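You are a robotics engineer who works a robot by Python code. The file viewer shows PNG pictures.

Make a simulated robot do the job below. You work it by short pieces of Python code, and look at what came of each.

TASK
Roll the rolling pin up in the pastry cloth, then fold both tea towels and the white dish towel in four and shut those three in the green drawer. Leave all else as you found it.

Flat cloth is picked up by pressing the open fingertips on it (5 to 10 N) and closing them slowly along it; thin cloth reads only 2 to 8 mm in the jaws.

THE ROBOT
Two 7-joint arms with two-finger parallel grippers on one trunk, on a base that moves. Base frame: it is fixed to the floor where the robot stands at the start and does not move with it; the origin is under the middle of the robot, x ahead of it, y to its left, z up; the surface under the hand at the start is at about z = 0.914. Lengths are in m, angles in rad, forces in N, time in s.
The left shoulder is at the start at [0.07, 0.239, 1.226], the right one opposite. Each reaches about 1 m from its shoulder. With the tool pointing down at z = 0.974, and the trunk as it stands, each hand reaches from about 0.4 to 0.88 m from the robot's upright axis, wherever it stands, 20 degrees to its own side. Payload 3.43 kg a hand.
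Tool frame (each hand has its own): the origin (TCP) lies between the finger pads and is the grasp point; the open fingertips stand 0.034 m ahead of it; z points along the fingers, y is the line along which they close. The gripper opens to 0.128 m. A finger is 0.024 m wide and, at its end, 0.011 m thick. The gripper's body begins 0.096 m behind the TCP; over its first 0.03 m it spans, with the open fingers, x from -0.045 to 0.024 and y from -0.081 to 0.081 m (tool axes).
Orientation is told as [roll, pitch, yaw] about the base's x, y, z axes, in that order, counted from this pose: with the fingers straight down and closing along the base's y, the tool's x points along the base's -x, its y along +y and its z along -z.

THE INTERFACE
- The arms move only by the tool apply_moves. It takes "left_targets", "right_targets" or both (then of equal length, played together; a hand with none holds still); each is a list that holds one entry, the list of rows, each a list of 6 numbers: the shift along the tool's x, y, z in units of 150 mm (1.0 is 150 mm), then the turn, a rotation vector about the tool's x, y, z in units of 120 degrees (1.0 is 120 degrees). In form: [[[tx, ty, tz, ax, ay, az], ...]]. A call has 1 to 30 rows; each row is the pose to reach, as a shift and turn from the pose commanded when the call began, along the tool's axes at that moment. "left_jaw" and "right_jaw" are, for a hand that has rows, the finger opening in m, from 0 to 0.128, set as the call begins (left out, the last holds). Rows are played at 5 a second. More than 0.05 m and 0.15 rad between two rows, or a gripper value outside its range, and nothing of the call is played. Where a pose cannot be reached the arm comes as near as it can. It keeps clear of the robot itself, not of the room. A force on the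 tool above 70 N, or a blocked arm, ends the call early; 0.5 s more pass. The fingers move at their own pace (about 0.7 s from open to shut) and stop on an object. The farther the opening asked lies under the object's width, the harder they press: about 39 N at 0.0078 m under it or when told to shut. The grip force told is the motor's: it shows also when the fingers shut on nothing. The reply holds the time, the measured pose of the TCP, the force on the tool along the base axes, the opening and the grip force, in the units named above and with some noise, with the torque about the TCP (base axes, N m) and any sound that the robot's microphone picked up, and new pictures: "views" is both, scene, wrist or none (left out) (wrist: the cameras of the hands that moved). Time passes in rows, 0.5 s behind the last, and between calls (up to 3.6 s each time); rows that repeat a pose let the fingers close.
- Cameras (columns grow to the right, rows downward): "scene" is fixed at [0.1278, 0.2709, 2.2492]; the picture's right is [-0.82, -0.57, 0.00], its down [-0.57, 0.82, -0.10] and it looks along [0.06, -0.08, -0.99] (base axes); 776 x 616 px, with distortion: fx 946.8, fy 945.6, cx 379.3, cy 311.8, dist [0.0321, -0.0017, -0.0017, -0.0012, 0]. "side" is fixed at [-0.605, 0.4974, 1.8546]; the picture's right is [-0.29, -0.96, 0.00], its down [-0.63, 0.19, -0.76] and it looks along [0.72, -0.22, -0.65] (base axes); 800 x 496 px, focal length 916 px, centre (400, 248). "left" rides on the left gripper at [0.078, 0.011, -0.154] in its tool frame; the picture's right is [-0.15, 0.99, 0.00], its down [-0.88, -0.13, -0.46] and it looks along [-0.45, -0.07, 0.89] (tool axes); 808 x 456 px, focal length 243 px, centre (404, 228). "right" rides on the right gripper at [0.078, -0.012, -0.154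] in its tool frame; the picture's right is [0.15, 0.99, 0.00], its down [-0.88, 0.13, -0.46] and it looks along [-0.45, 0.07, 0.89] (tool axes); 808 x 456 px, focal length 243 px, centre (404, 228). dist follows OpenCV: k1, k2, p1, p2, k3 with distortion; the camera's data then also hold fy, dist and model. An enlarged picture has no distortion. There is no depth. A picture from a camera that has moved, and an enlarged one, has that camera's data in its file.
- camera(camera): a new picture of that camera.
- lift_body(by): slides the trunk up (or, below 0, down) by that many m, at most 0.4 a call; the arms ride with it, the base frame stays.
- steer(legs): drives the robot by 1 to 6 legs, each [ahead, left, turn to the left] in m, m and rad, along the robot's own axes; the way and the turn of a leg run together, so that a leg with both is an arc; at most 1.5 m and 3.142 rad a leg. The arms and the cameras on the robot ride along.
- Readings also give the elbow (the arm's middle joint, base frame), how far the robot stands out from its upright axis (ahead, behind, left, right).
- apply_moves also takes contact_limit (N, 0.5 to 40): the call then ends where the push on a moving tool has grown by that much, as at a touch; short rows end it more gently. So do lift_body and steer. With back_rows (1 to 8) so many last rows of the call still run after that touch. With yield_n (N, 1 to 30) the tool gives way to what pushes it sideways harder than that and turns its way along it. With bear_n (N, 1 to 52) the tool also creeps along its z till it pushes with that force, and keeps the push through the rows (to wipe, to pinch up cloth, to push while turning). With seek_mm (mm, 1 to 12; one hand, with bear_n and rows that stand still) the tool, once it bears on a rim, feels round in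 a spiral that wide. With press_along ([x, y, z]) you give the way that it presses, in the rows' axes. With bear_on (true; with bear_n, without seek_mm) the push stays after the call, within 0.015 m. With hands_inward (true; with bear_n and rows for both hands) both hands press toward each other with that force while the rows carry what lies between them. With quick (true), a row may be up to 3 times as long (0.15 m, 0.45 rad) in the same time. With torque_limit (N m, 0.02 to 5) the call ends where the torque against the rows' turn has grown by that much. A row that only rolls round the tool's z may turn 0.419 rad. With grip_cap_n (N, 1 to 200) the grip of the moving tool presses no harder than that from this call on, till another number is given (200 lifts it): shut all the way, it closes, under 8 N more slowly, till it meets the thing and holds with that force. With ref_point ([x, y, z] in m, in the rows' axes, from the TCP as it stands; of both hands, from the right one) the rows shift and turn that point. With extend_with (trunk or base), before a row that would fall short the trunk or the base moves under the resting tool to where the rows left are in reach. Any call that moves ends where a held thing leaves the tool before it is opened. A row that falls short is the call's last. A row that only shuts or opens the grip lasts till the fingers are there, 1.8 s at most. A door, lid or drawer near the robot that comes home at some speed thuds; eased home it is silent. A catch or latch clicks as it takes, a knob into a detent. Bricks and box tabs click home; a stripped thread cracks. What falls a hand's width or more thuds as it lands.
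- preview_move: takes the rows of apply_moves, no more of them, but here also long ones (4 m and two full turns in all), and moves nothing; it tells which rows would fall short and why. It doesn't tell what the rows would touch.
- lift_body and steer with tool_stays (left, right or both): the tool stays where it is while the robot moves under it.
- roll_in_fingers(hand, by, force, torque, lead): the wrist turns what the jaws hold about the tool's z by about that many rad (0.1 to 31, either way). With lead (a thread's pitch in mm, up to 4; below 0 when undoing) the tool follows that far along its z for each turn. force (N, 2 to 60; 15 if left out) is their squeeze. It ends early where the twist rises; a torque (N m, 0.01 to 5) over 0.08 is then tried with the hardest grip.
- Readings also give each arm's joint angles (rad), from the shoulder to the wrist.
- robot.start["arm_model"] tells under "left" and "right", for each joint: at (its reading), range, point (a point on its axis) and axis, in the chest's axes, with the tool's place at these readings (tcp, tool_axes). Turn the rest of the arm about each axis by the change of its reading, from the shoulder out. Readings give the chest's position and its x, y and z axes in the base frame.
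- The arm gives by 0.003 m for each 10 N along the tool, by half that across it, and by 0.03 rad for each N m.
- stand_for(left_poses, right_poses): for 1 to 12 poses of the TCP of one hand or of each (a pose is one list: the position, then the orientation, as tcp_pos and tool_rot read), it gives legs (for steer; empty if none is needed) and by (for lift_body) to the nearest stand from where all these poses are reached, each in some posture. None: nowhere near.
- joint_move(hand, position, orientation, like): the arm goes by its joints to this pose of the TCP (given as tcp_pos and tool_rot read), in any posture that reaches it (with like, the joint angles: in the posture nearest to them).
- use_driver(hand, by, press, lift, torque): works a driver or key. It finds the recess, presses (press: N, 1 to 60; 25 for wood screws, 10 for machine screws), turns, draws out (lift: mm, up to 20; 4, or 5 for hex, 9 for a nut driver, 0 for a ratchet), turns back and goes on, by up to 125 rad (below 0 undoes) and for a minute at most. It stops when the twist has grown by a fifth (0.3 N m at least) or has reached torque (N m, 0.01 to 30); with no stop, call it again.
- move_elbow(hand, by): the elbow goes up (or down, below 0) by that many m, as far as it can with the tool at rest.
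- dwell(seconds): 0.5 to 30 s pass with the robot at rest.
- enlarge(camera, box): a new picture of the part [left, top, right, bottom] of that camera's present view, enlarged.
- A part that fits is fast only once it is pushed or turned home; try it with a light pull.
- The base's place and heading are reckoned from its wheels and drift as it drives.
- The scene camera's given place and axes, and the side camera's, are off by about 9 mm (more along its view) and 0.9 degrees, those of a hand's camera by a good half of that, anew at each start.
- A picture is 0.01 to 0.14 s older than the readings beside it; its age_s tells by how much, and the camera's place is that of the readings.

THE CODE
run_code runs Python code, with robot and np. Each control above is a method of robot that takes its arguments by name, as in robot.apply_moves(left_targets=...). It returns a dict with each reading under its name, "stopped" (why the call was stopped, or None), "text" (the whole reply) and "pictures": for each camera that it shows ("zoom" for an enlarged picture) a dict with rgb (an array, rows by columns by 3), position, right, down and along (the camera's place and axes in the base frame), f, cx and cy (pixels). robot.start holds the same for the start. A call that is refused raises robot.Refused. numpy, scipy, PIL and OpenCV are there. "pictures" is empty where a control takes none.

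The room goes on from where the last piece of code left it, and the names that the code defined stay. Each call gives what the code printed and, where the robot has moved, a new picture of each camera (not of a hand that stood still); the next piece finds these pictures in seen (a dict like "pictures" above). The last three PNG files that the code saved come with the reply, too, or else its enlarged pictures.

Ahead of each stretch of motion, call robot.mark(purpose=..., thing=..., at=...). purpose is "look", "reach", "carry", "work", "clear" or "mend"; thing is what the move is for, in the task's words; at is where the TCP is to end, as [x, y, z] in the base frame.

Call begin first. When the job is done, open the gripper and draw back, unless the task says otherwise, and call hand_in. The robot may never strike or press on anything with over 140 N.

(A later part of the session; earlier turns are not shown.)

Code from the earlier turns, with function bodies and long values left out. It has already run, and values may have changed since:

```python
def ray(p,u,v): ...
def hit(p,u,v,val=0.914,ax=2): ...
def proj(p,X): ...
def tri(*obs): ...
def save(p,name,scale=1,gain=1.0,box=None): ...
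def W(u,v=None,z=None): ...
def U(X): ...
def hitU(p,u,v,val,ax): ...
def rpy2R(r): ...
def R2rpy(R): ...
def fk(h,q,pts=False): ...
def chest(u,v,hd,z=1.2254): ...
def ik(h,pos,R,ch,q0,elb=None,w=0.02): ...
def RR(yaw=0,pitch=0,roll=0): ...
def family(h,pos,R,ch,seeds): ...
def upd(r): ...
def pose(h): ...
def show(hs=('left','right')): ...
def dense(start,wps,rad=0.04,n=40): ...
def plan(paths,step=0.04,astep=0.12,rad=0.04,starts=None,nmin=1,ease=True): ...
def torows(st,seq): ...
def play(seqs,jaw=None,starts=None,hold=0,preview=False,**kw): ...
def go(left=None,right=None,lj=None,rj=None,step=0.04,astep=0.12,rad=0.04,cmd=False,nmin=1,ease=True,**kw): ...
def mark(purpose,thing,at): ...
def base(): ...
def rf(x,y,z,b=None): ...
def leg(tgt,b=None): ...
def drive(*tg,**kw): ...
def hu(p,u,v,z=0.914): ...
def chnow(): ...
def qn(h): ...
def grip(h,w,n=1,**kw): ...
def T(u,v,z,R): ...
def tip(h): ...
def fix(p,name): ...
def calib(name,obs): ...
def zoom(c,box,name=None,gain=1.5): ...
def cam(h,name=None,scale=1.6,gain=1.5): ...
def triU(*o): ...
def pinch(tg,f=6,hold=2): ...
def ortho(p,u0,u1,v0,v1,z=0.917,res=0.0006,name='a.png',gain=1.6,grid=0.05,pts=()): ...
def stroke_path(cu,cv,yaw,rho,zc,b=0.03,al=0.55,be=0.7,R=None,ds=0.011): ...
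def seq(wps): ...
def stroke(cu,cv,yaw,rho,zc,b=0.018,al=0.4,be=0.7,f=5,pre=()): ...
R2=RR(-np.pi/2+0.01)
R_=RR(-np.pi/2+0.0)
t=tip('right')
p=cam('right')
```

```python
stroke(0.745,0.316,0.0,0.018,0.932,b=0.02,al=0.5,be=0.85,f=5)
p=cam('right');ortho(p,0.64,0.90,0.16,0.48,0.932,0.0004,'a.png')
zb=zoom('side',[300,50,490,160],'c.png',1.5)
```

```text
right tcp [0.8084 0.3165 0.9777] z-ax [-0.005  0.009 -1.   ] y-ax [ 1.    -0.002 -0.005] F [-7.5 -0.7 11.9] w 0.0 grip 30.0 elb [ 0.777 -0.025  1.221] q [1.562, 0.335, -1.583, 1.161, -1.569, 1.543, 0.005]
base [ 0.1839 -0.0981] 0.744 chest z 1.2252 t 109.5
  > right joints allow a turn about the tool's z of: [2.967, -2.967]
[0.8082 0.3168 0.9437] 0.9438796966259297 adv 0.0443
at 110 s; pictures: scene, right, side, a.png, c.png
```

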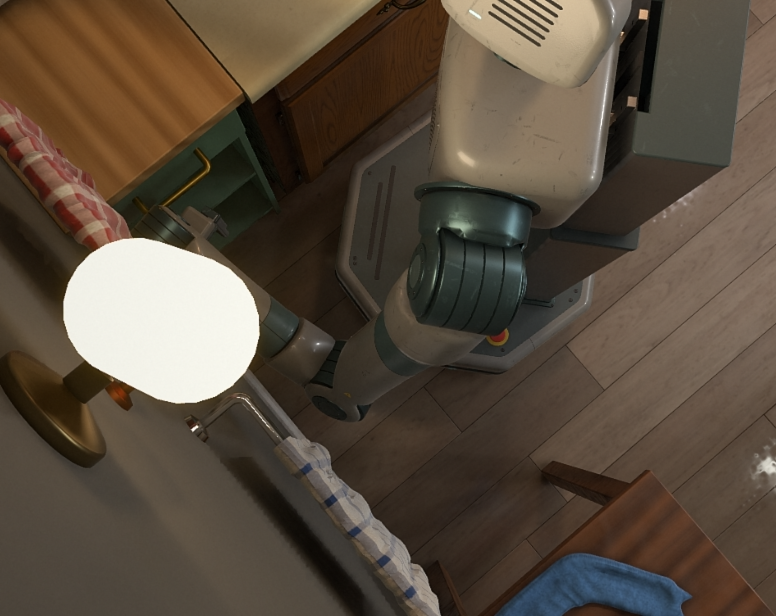

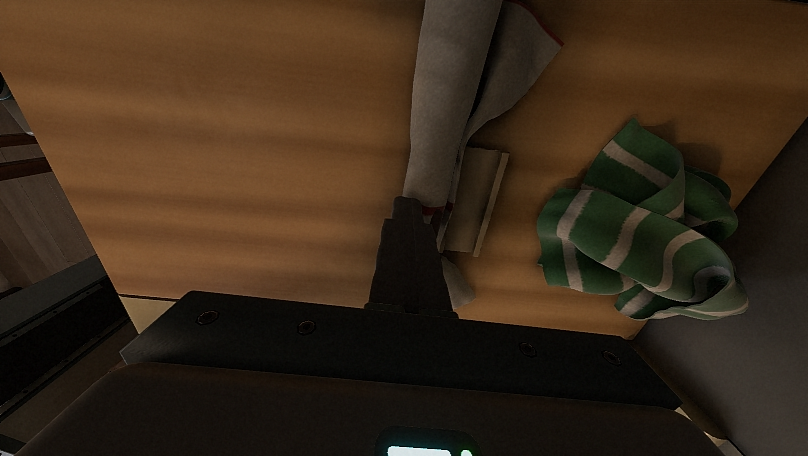

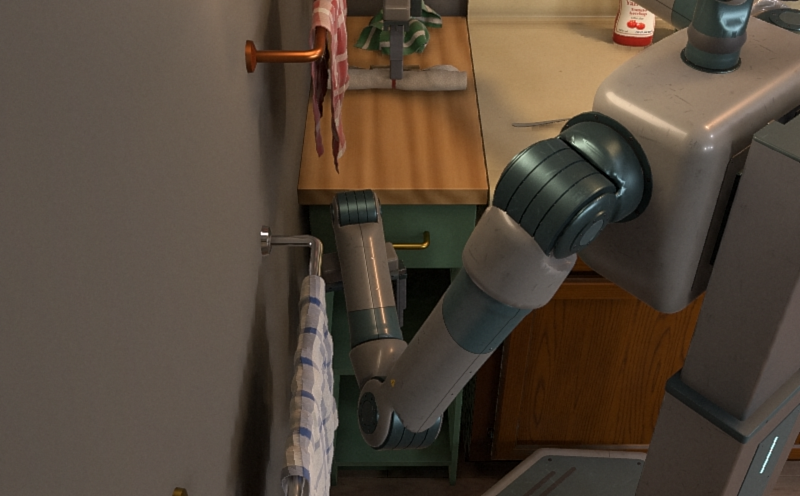

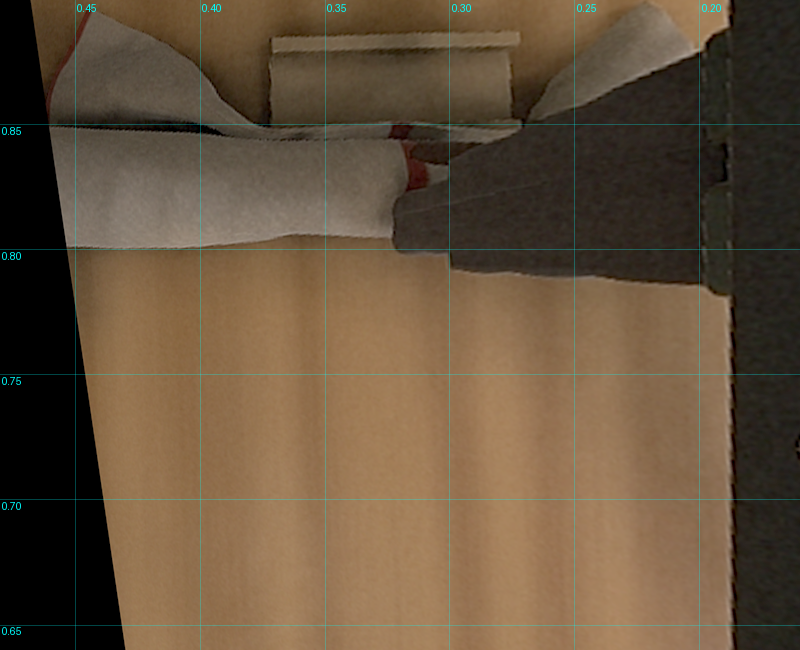

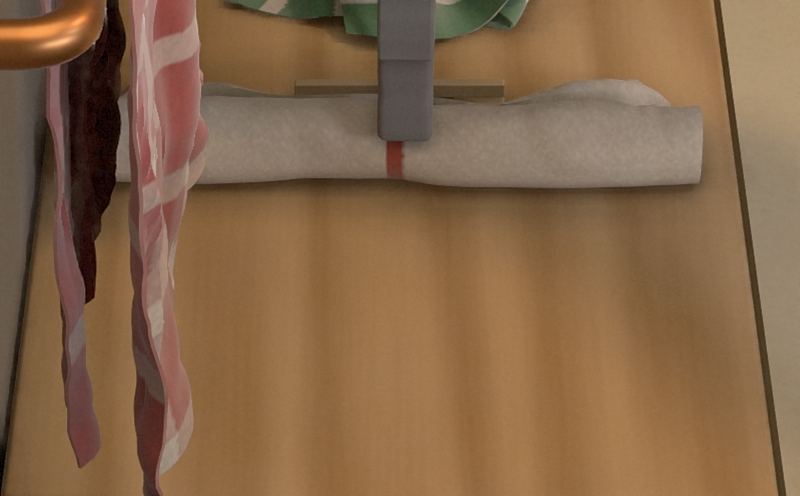

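```python
R_=RR(-np.pi/2);t=tip('right')
mark('mend','rolling pin in the pastry cloth',T(0.85,0.316,0.975,R_)[0])
r=go(right=[T(t[0]-0.004,t[1],0.978,R_),T(0.85,0.316,0.978,R_)],step=0.018,rad=0.012);show(['right'])
p=cam('right');ortho(p,0.70,0.95,0.16,0.48,0.932,0.0004,'a.png')
zb=zoom('side',[300,40,490,130],'b.png',1.5)
zc=zoom('right',[320,0,540,300],'c.png',2.0)
```

```text
right tcp [0.8538 0.3154 1.006 ] z-ax [-0.002 -0.007 -1.   ] y-ax [ 1.     0.    -0.002] F [-0.5 -0.3 -0.1] w 0.0 grip 29.9 elb [ 0.772 -0.016  1.238] q [1.6, 0.309, -1.574, 0.991, -1.552, 1.595, -0.138]
base [ 0.1839 -0.0981] 0.744 chest z 1.225 t 111.2
  > right joints allow a turn about the tool's z of: [3.142, -2.793]
at 111 s; pictures: scene, right, side, a.png, b.png, c.png
```

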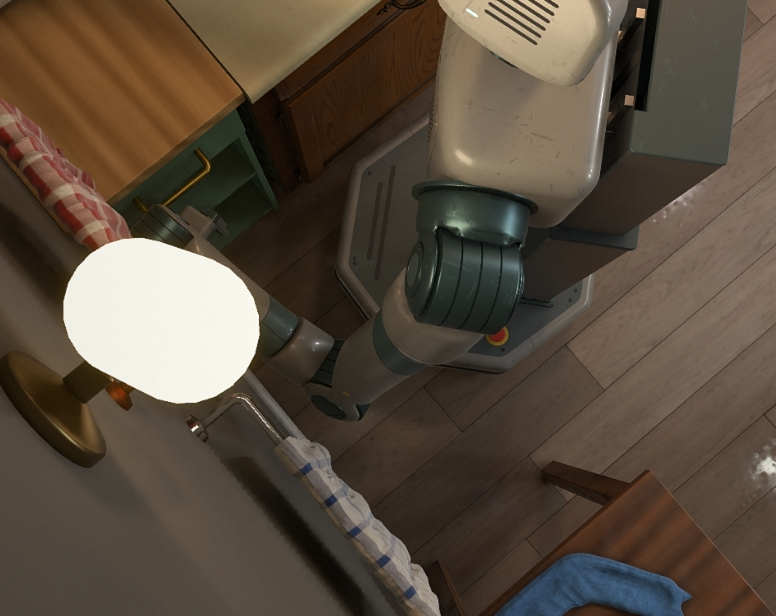

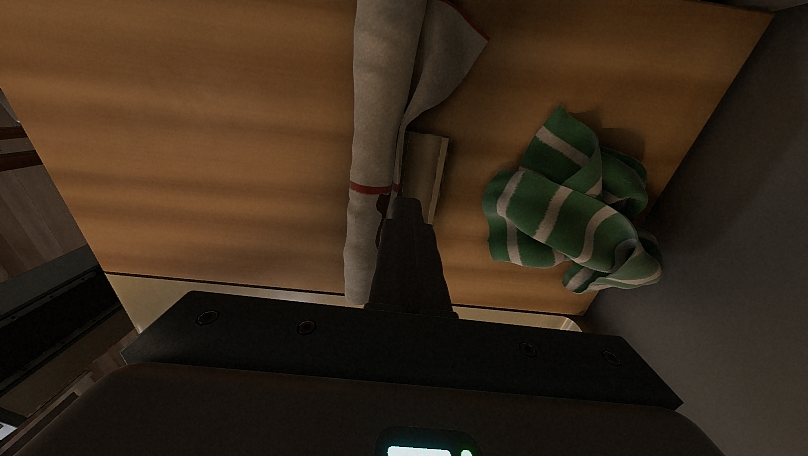

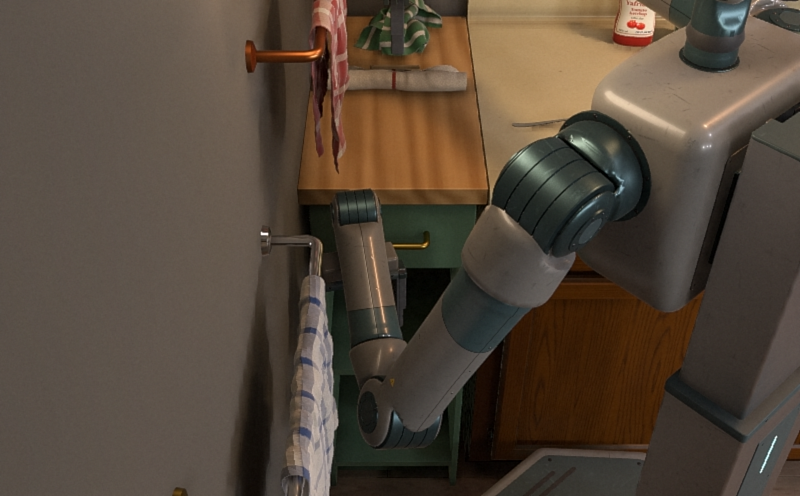

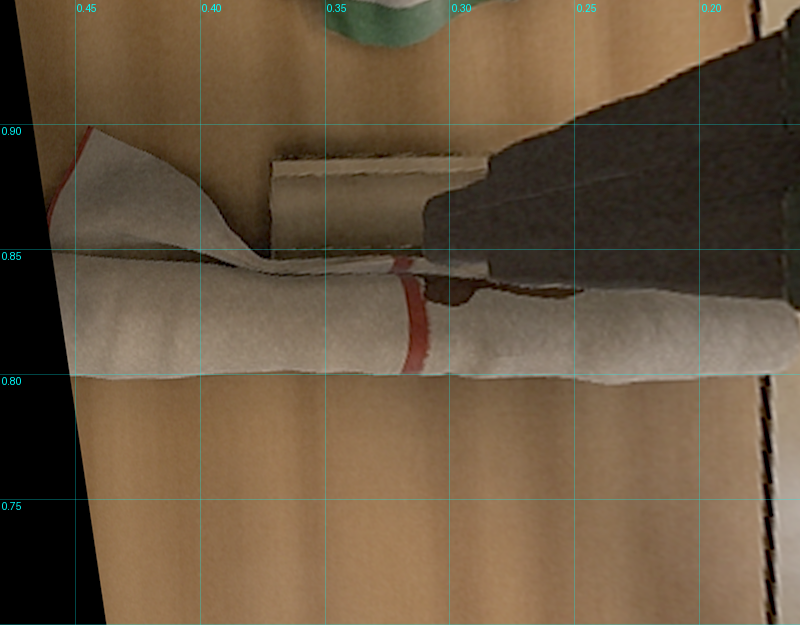

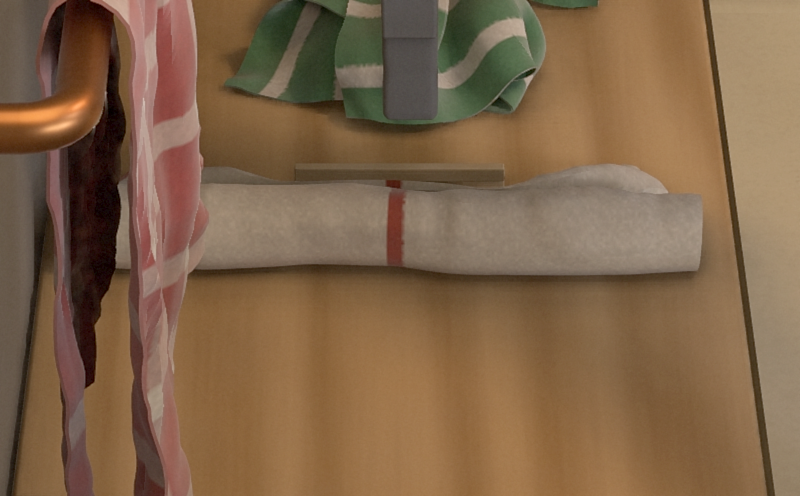

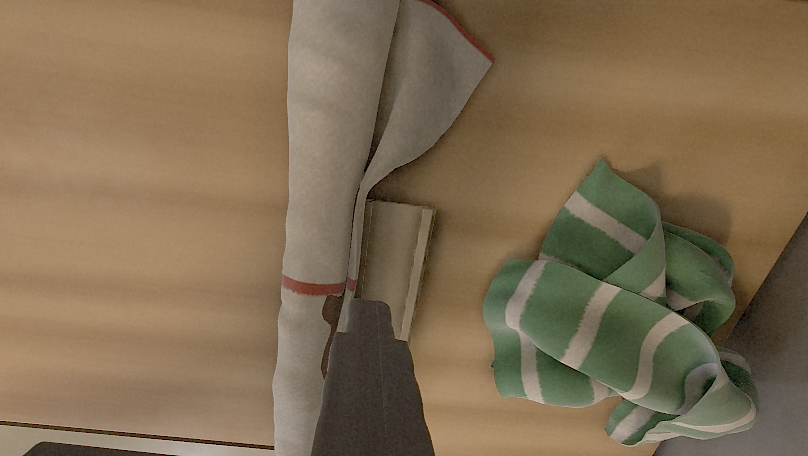

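```python
mark('mend','rolling pin in the pastry cloth',T(0.68,0.316,0.93,R_)[0])
r=go(right=[T(0.864,0.317,0.965,R_),T(0.864,0.317,0.931,R_),T(0.82,0.317,0.930,R_),T(0.76,0.316,0.928,R_)],step=0.014,rad=0.006,contact_limit=None) if False else go(right=[T(0.864,0.317,0.965,R_),T(0.864,0.317,0.931,R_),T(0.82,0.317,0.930,R_),T(0.76,0.316,0.928,R_)],step=0.014,rad=0.006)
show(['right'])
p=cam('right');ortho(p,0.64,0.90,0.16,0.48,0.932,0.0004,'a.png')
zb=zoom('side',[300,50,490,160],'b.png',1.5)
zc=zoom('right',[320,0,540,300],'c.png',2.0)
```

```text
right tcp [0.761  0.3158 0.9613] z-ax [ 0.007 -0.    -1.   ] y-ax [ 1.    -0.002  0.007] F [ 0.6 -0.1 -0.1] w 0.0 grip 30.2 elb [ 0.777 -0.025  1.214] q [1.545, 0.335, -1.593, 1.314, -1.597, 1.532, 0.161]
base [ 0.184 -0.098] 0.744 chest z 1.225 t 114.0
  > right joints allow a turn about the tool's z of: [2.793, -3.142]
at 114 s; pictures: scene, right, side, a.png, b.png, c.png
```

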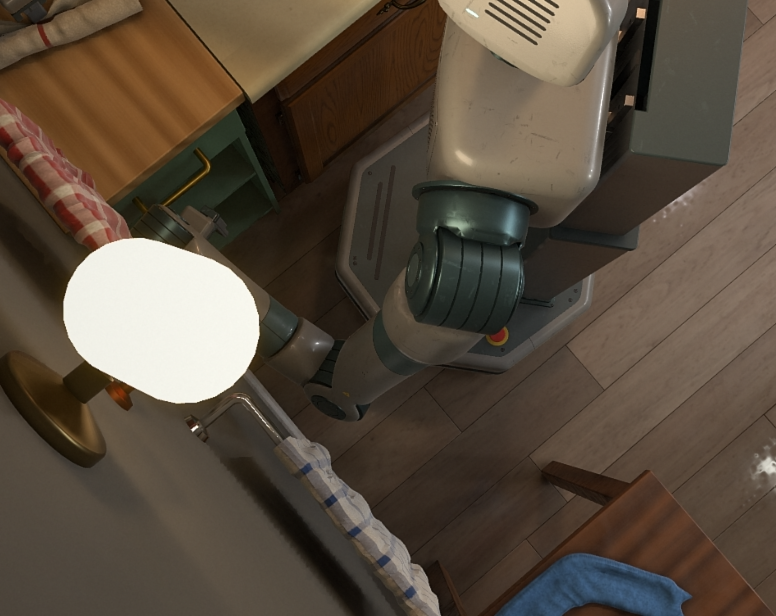

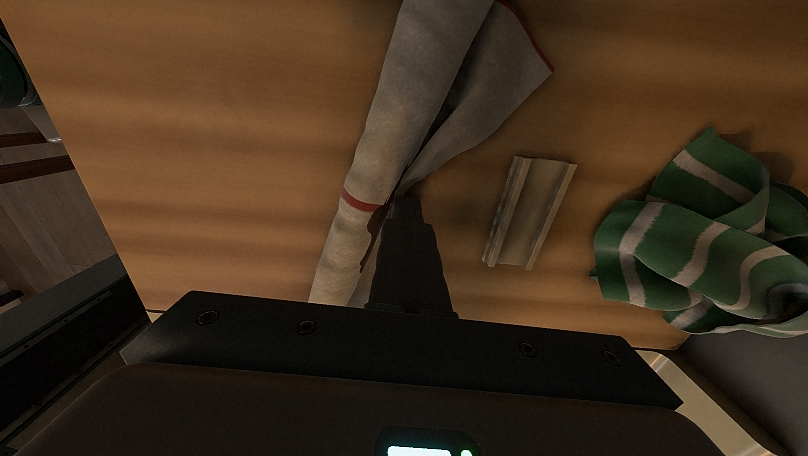

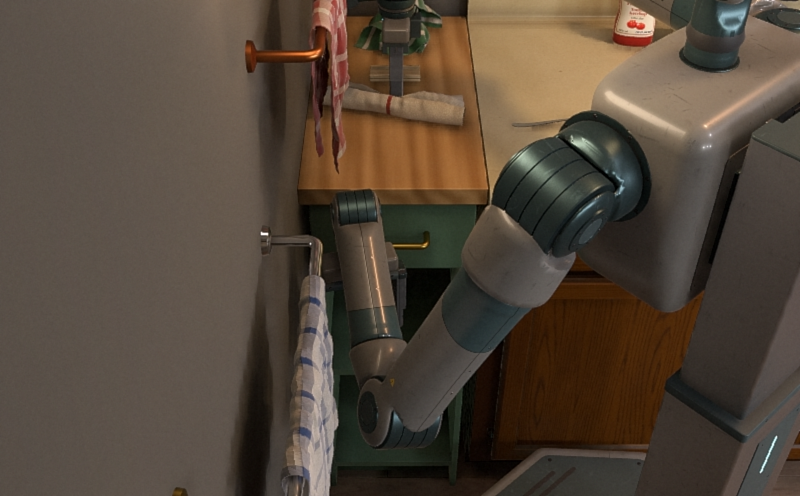

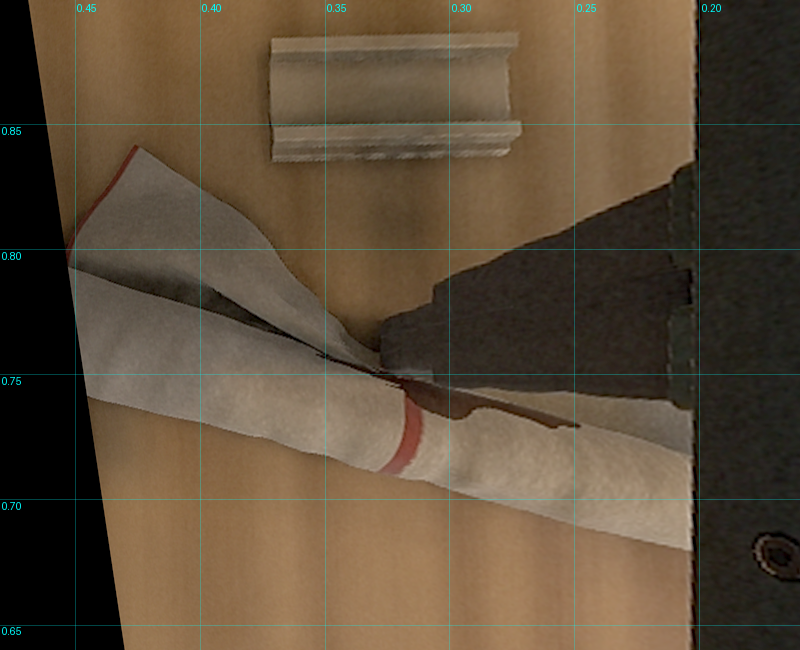

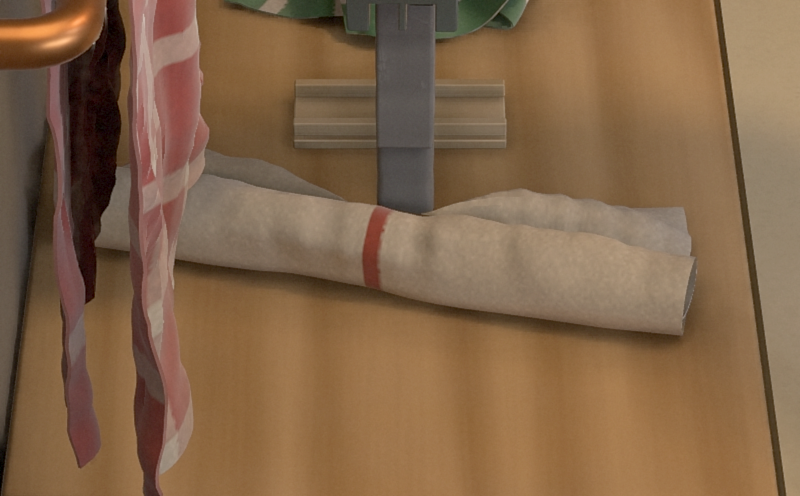

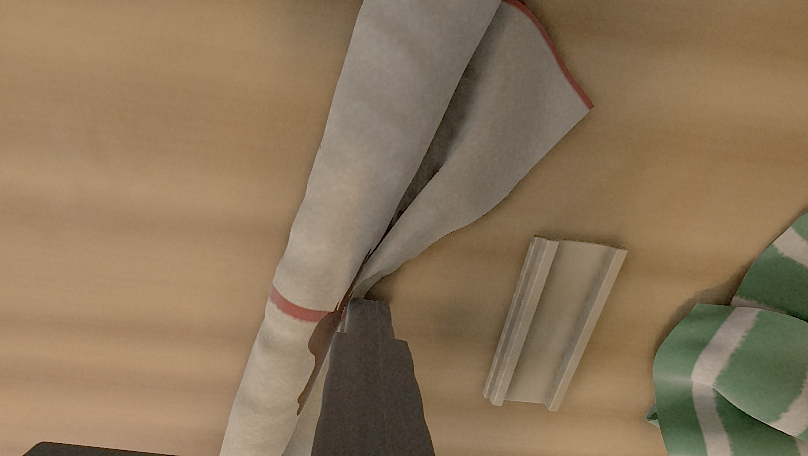

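```python
R3=RR(-np.pi/2-0.27)
mark('mend','rolling pin in the pastry cloth',T(0.735,0.323,0.975,R3)[0])
r=go(right=[T(0.785,0.314,0.935,R_),T(0.78,0.316,0.975,RR(-np.pi/2-0.15)),T(0.735,0.323,0.978,R3)],step=0.018,rad=0.012)
show(['right'])
p=cam('right');ortho(p,0.64,0.90,0.16,0.48,0.925,0.0004,'a.png')
zb=zoom('side',[300,50,490,160],'b.png',1.5)
zc=zoom('right',[320,0,560,300],'c.png',2.0)
```

```text
right tcp [0.7352 0.3232 1.0123] z-ax [-0.001  0.002 -1.   ] y-ax [ 0.964 -0.265 -0.002] F [ 0.4 -0.5  0. ] w 0.0 grip 30.0 elb [ 0.772 -0.017  1.241] q [1.607, 0.312, -1.56, 1.349, -1.545, 1.595, 0.483]
base [ 0.184 -0.098] 0.744 chest z 1.225 t 115.9
  > right joints allow a turn about the tool's z of: [2.443, -3.316]
at 116 s; pictures: scene, right, side, a.png, b.png, c.png
```

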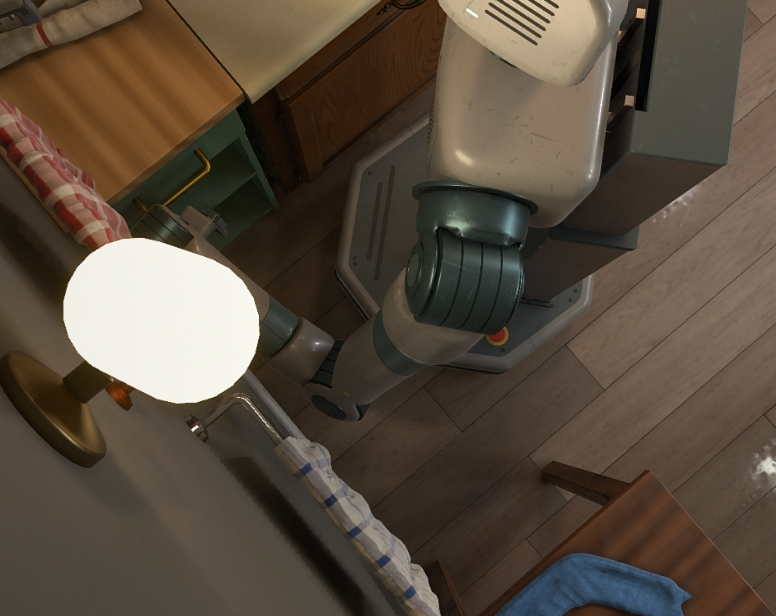

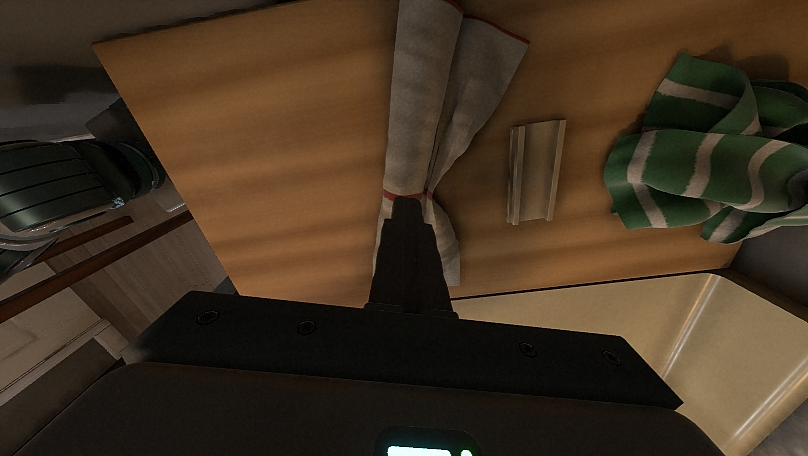

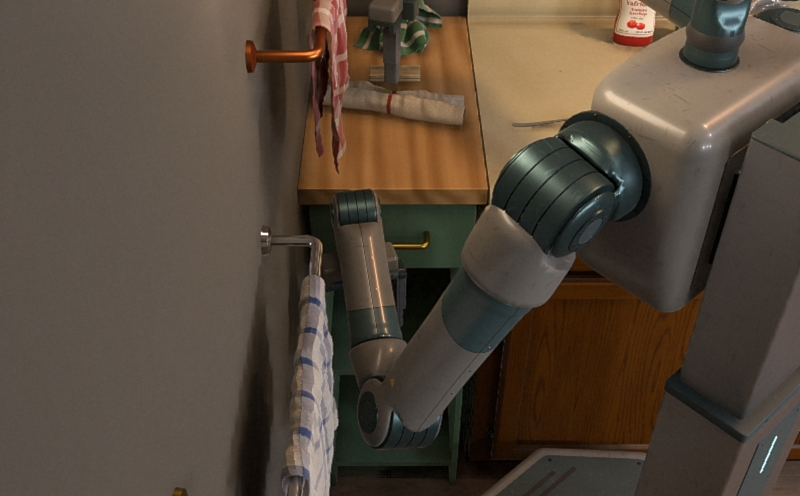

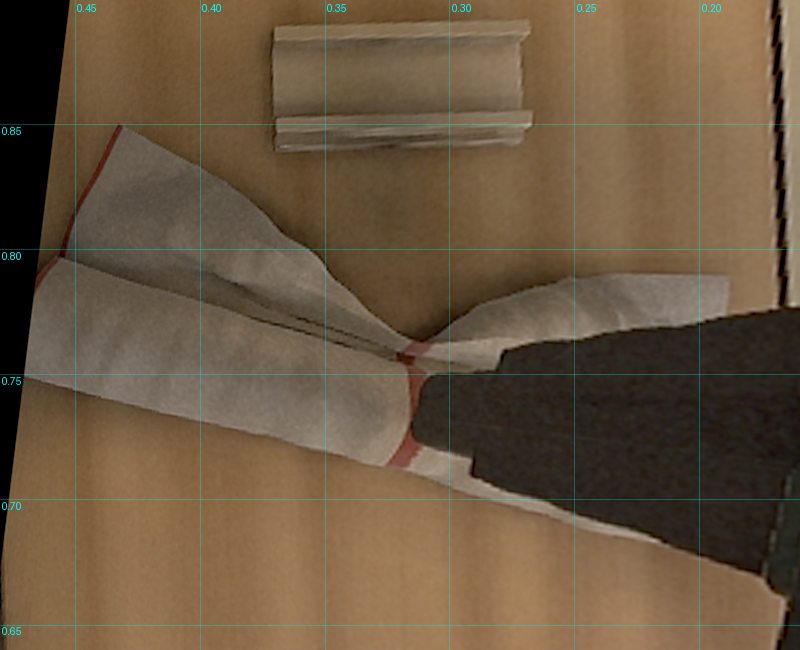

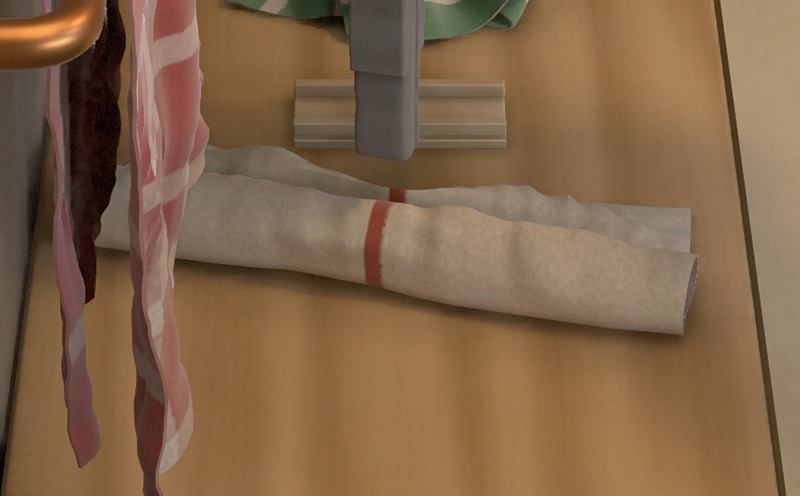

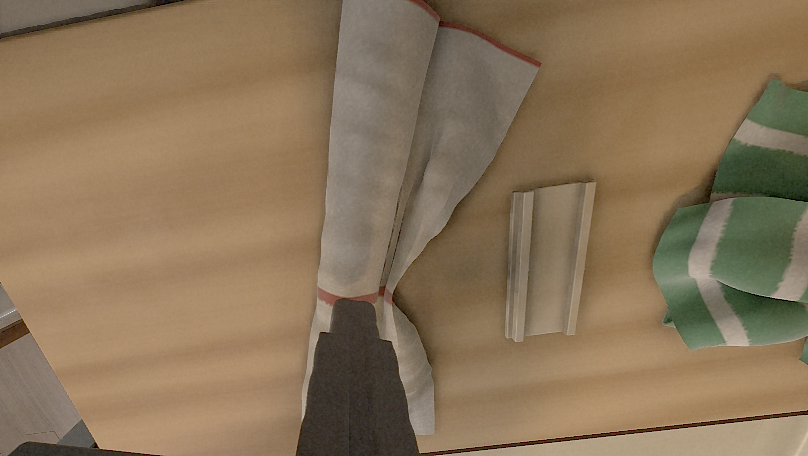

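```python
r=grip('right',0.062)
zc=zoom('right',[370,130,490,260],'a.png',2.2)
zb=zoom('side',[350,75,450,125],'b.png',1.6)
p=cam('right')
print('pleat top',triU((zc,proj(zc,W(0.757,0.315,0.94))[0],proj(zc,W(0.757,0.315,0.94))[1]),(zb,385,120)))
```

```text
pleat top (array([0.7573, 0.3161, 0.9565]), [0.0049, 0.0049])
at 117 s; pictures: scene, right, side, a.png, b.png
```

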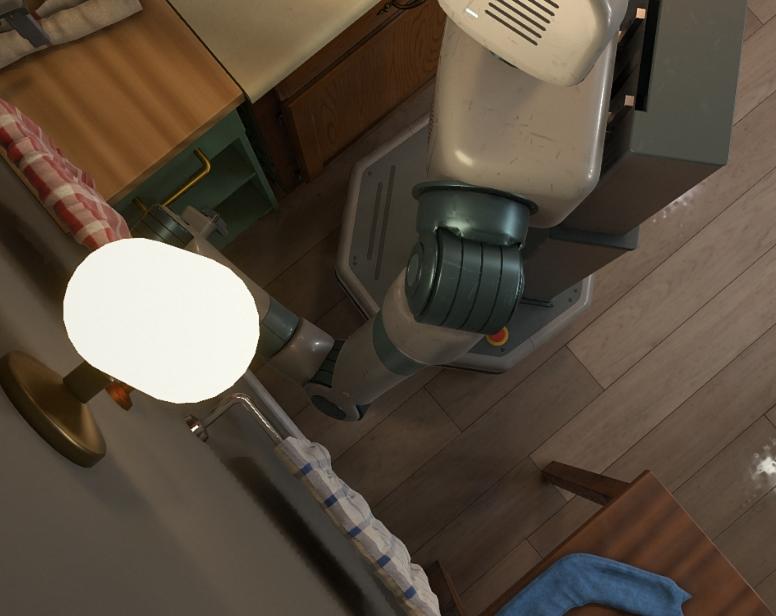

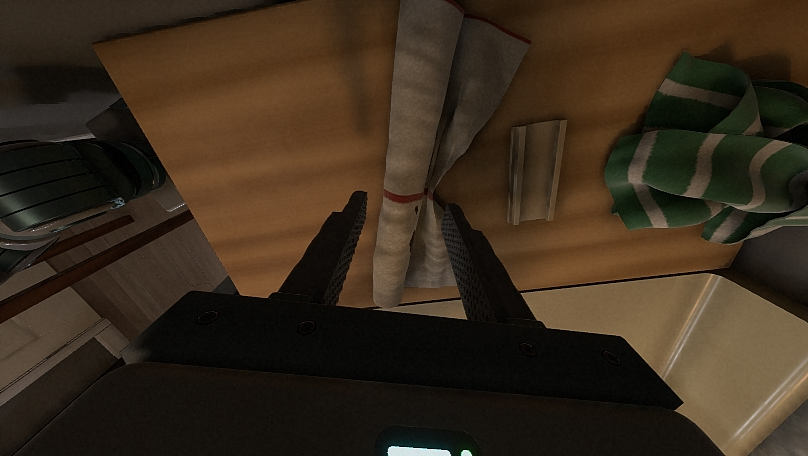

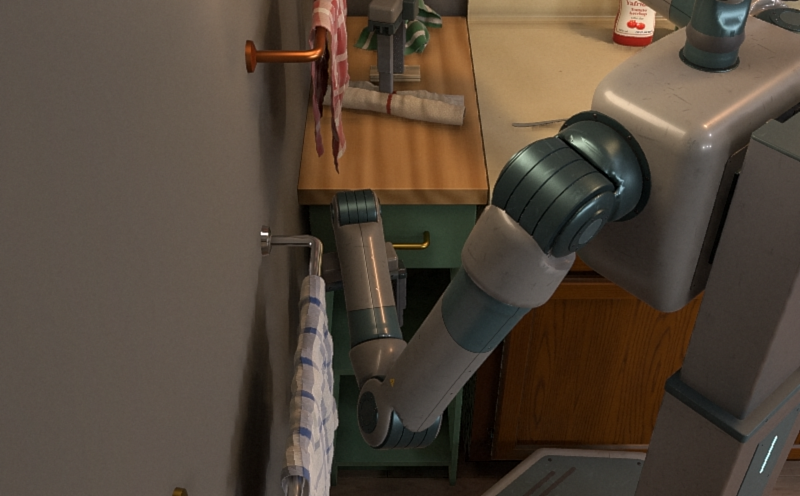

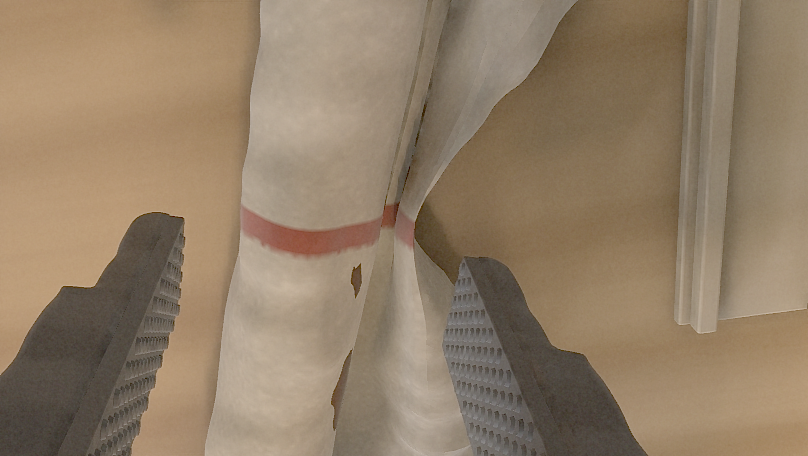

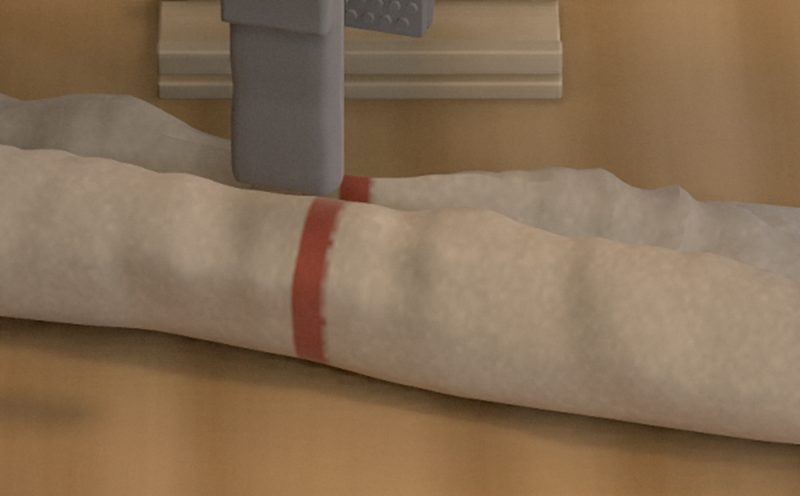

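```python
a_=np.array([np.sin(0.27),np.cos(0.27)]);n_=np.array([np.cos(0.27),-np.sin(0.27)]);c_=np.array([0.732,0.32])
def Q(s,n,z,R=R3):
    q=c_+s*a_+n*n_;return T(q[0],q[1],z,R)
wp=[Q(-0.10,0.042,0.972),Q(-0.115,0.042,0.9205),Q(-0.06,0.040,0.9205),Q(0.0,0.039,0.9205),Q(0.045,0.040,0.9205),Q(0.04,0.05,0.975)]
mark('mend','pastry cloth',wp[-2][0])
r=go(right=wp[:1],rj=0.0,step=0.028)
r=go(right=wp[1:],step=0.015,rad=0.008,cmd=True);show(['right'])
p=cam('right');ortho(p,0.64,0.90,0.16,0.48,0.92,0.0004,'a.png')
zb=zoom('side',[300,50,490,160],'b.png',1.5)
zc=zoom('right',[280,40,560,330],'c.png',2.0)
```

```text
right tcp [0.7912 0.3452 1.0086] z-ax [-0.002 -0.001 -1.   ] y-ax [ 0.965 -0.264 -0.002] F [-1.1 -0.3 -0.5] w 0.0 grip 28.8 elb [0.759 0.004 1.238] q [1.599, 0.255, -1.56, 1.087, -1.555, 1.597, 0.278]
base [ 0.184 -0.098] 0.744 chest z 1.2255 t 122.6
  > right joints allow a turn about the tool's z of: [2.618, -3.142]
at 123 s; pictures: scene, right, side, a.png, b.png, c.png
```

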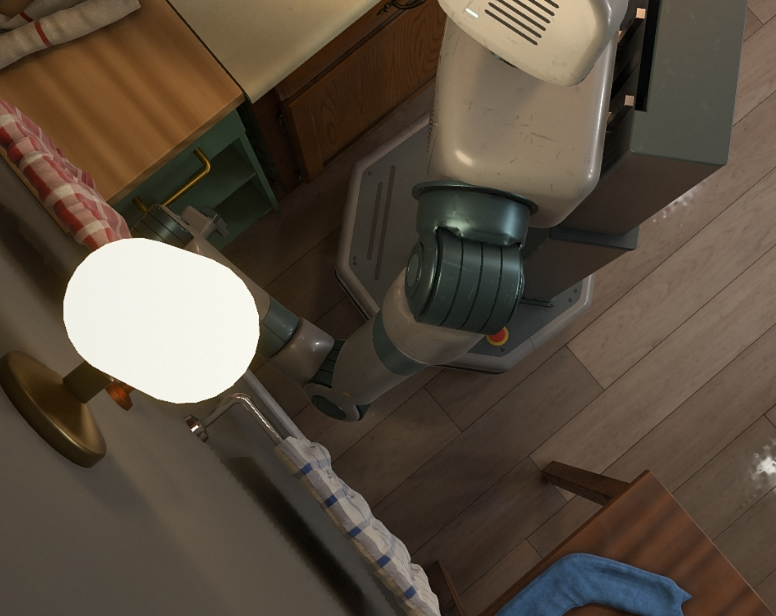

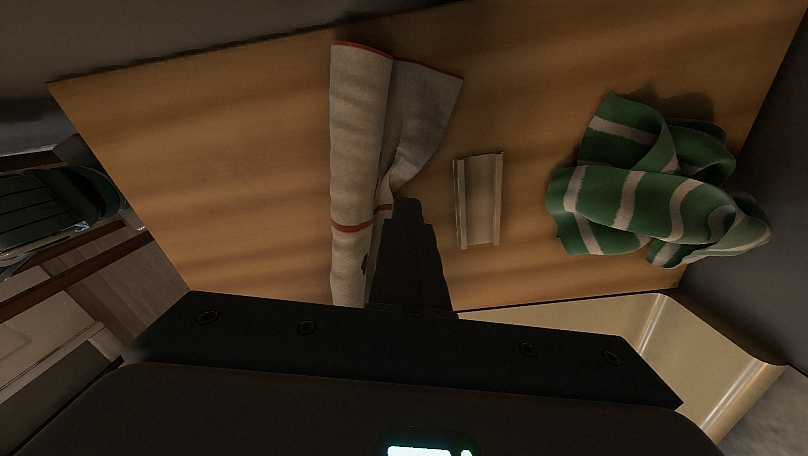

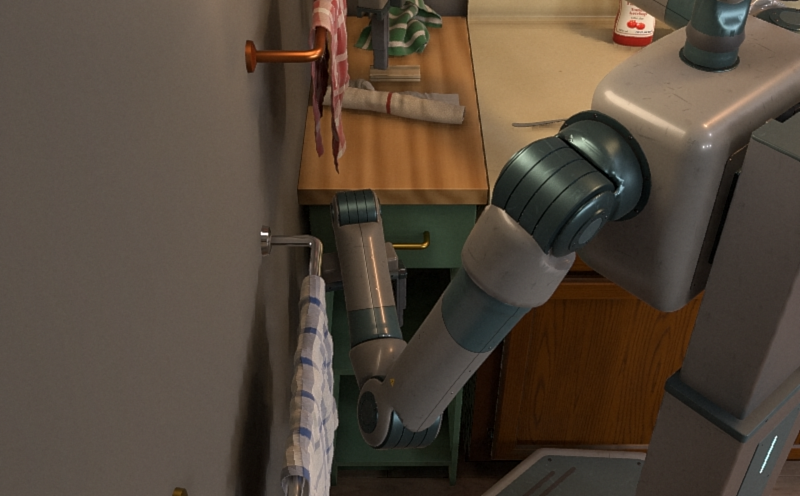

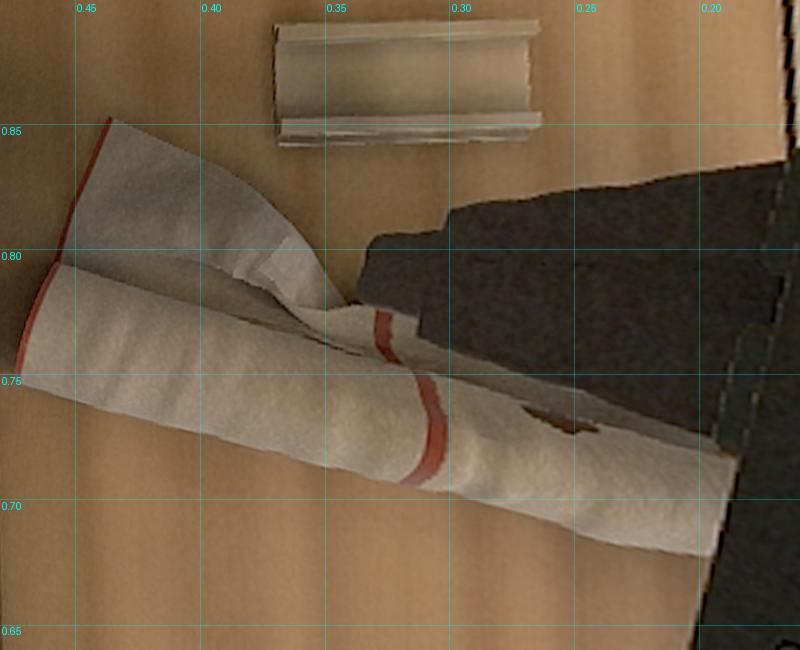

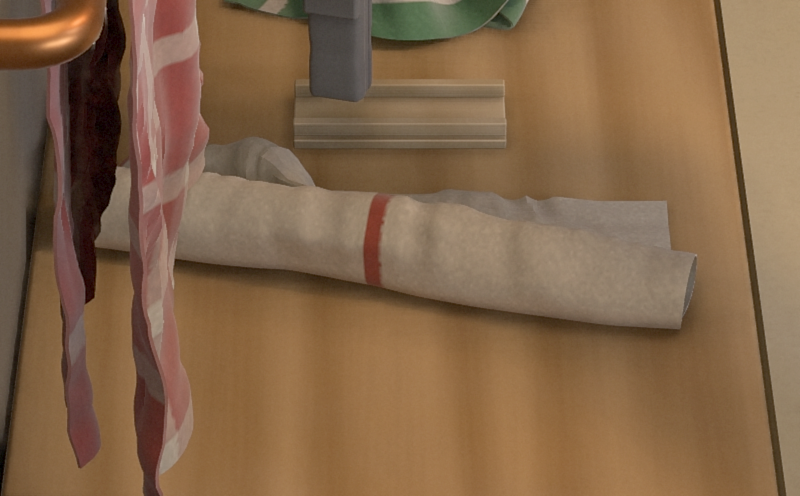

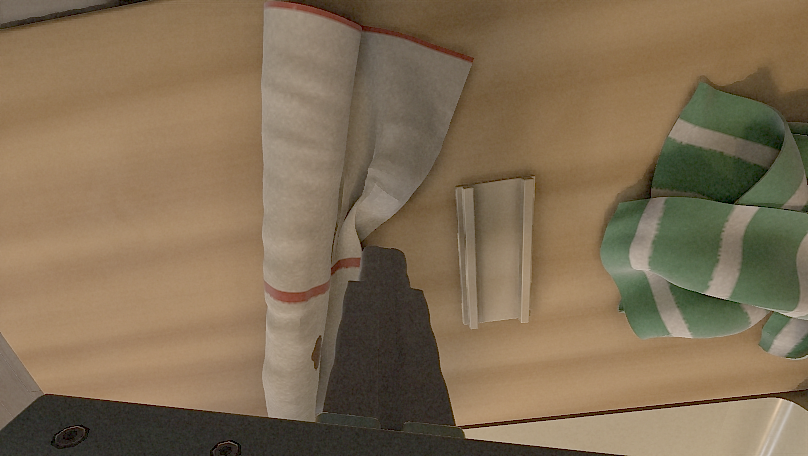

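```python
R3=RR(-np.pi/2-0.26);R2=RR(-np.pi/2+0.0)
mark('work','rolling pin in the pastry cloth',T(0.63,0.315,0.923,R2)[0])
r=go(right=[T(0.732,0.322,0.97,R3),T(0.732,0.322,0.9235,R3)],rj=0.056,step=0.018,rad=0.008,cmd=True)
r=grip('right',0.0,grip_cap_n=12);show(['right'])
r=go(right=[T(0.715,0.318,0.935,RR(-np.pi/2-0.2)),T(0.655,0.312,0.935,R2),T(0.63,0.312,0.924,R2)],step=0.018,astep=0.05,cmd=True,rad=0.015);show(['right'])
r=go(right=[T(0.63,0.312,0.9245,R2),T(0.63,0.312,0.972,R2)],rj=0.058,step=0.012,cmd=True,ease=False,rad=0,grip_cap_n=200)
p=cam('right');ortho(p,0.56,0.82,0.16,0.48,0.925,0.0004,'a.png')
zb=zoom('side',[300,70,490,180],'b.png',1.5)
zc=zoom('right',[280,0,560,330],'c.png',2.0)
```

```text
right tcp [0.7321 0.3217 0.9578] z-ax [ 0.001 -0.002 -1.   ] y-ax [ 0.967 -0.255  0.002] F [ 0.3 -0.   0.3] w 0.0328 grip 10.6 elb [ 0.772 -0.017  1.209] q [1.532, 0.312, -1.587, 1.36, -1.606, 1.536, 0.485]
base [ 0.184 -0.098] 0.744 chest z 1.2255 t 126.4
  > right joints allow a turn about the tool's z of: [2.443, -3.316]
right tcp [0.6305 0.3115 0.9584] z-ax [ 0.002  0.003 -1.   ] y-ax [ 1.    -0.002  0.002] F [ 0.8  0.  -0.6] w 0.0328 grip 10.3 elb [ 0.764 -0.003  1.208] q [1.529, 0.274, -1.588, 1.606, -1.618, 1.539, 0.515]
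base [ 0.184 -0.098] 0.744 chest z 1.2256 t 128.5
  > right joints allow a turn about the tool's z of: [2.443, -3.491]
at 130 s; pictures: scene, right, side, a.png, b.png, c.png
```

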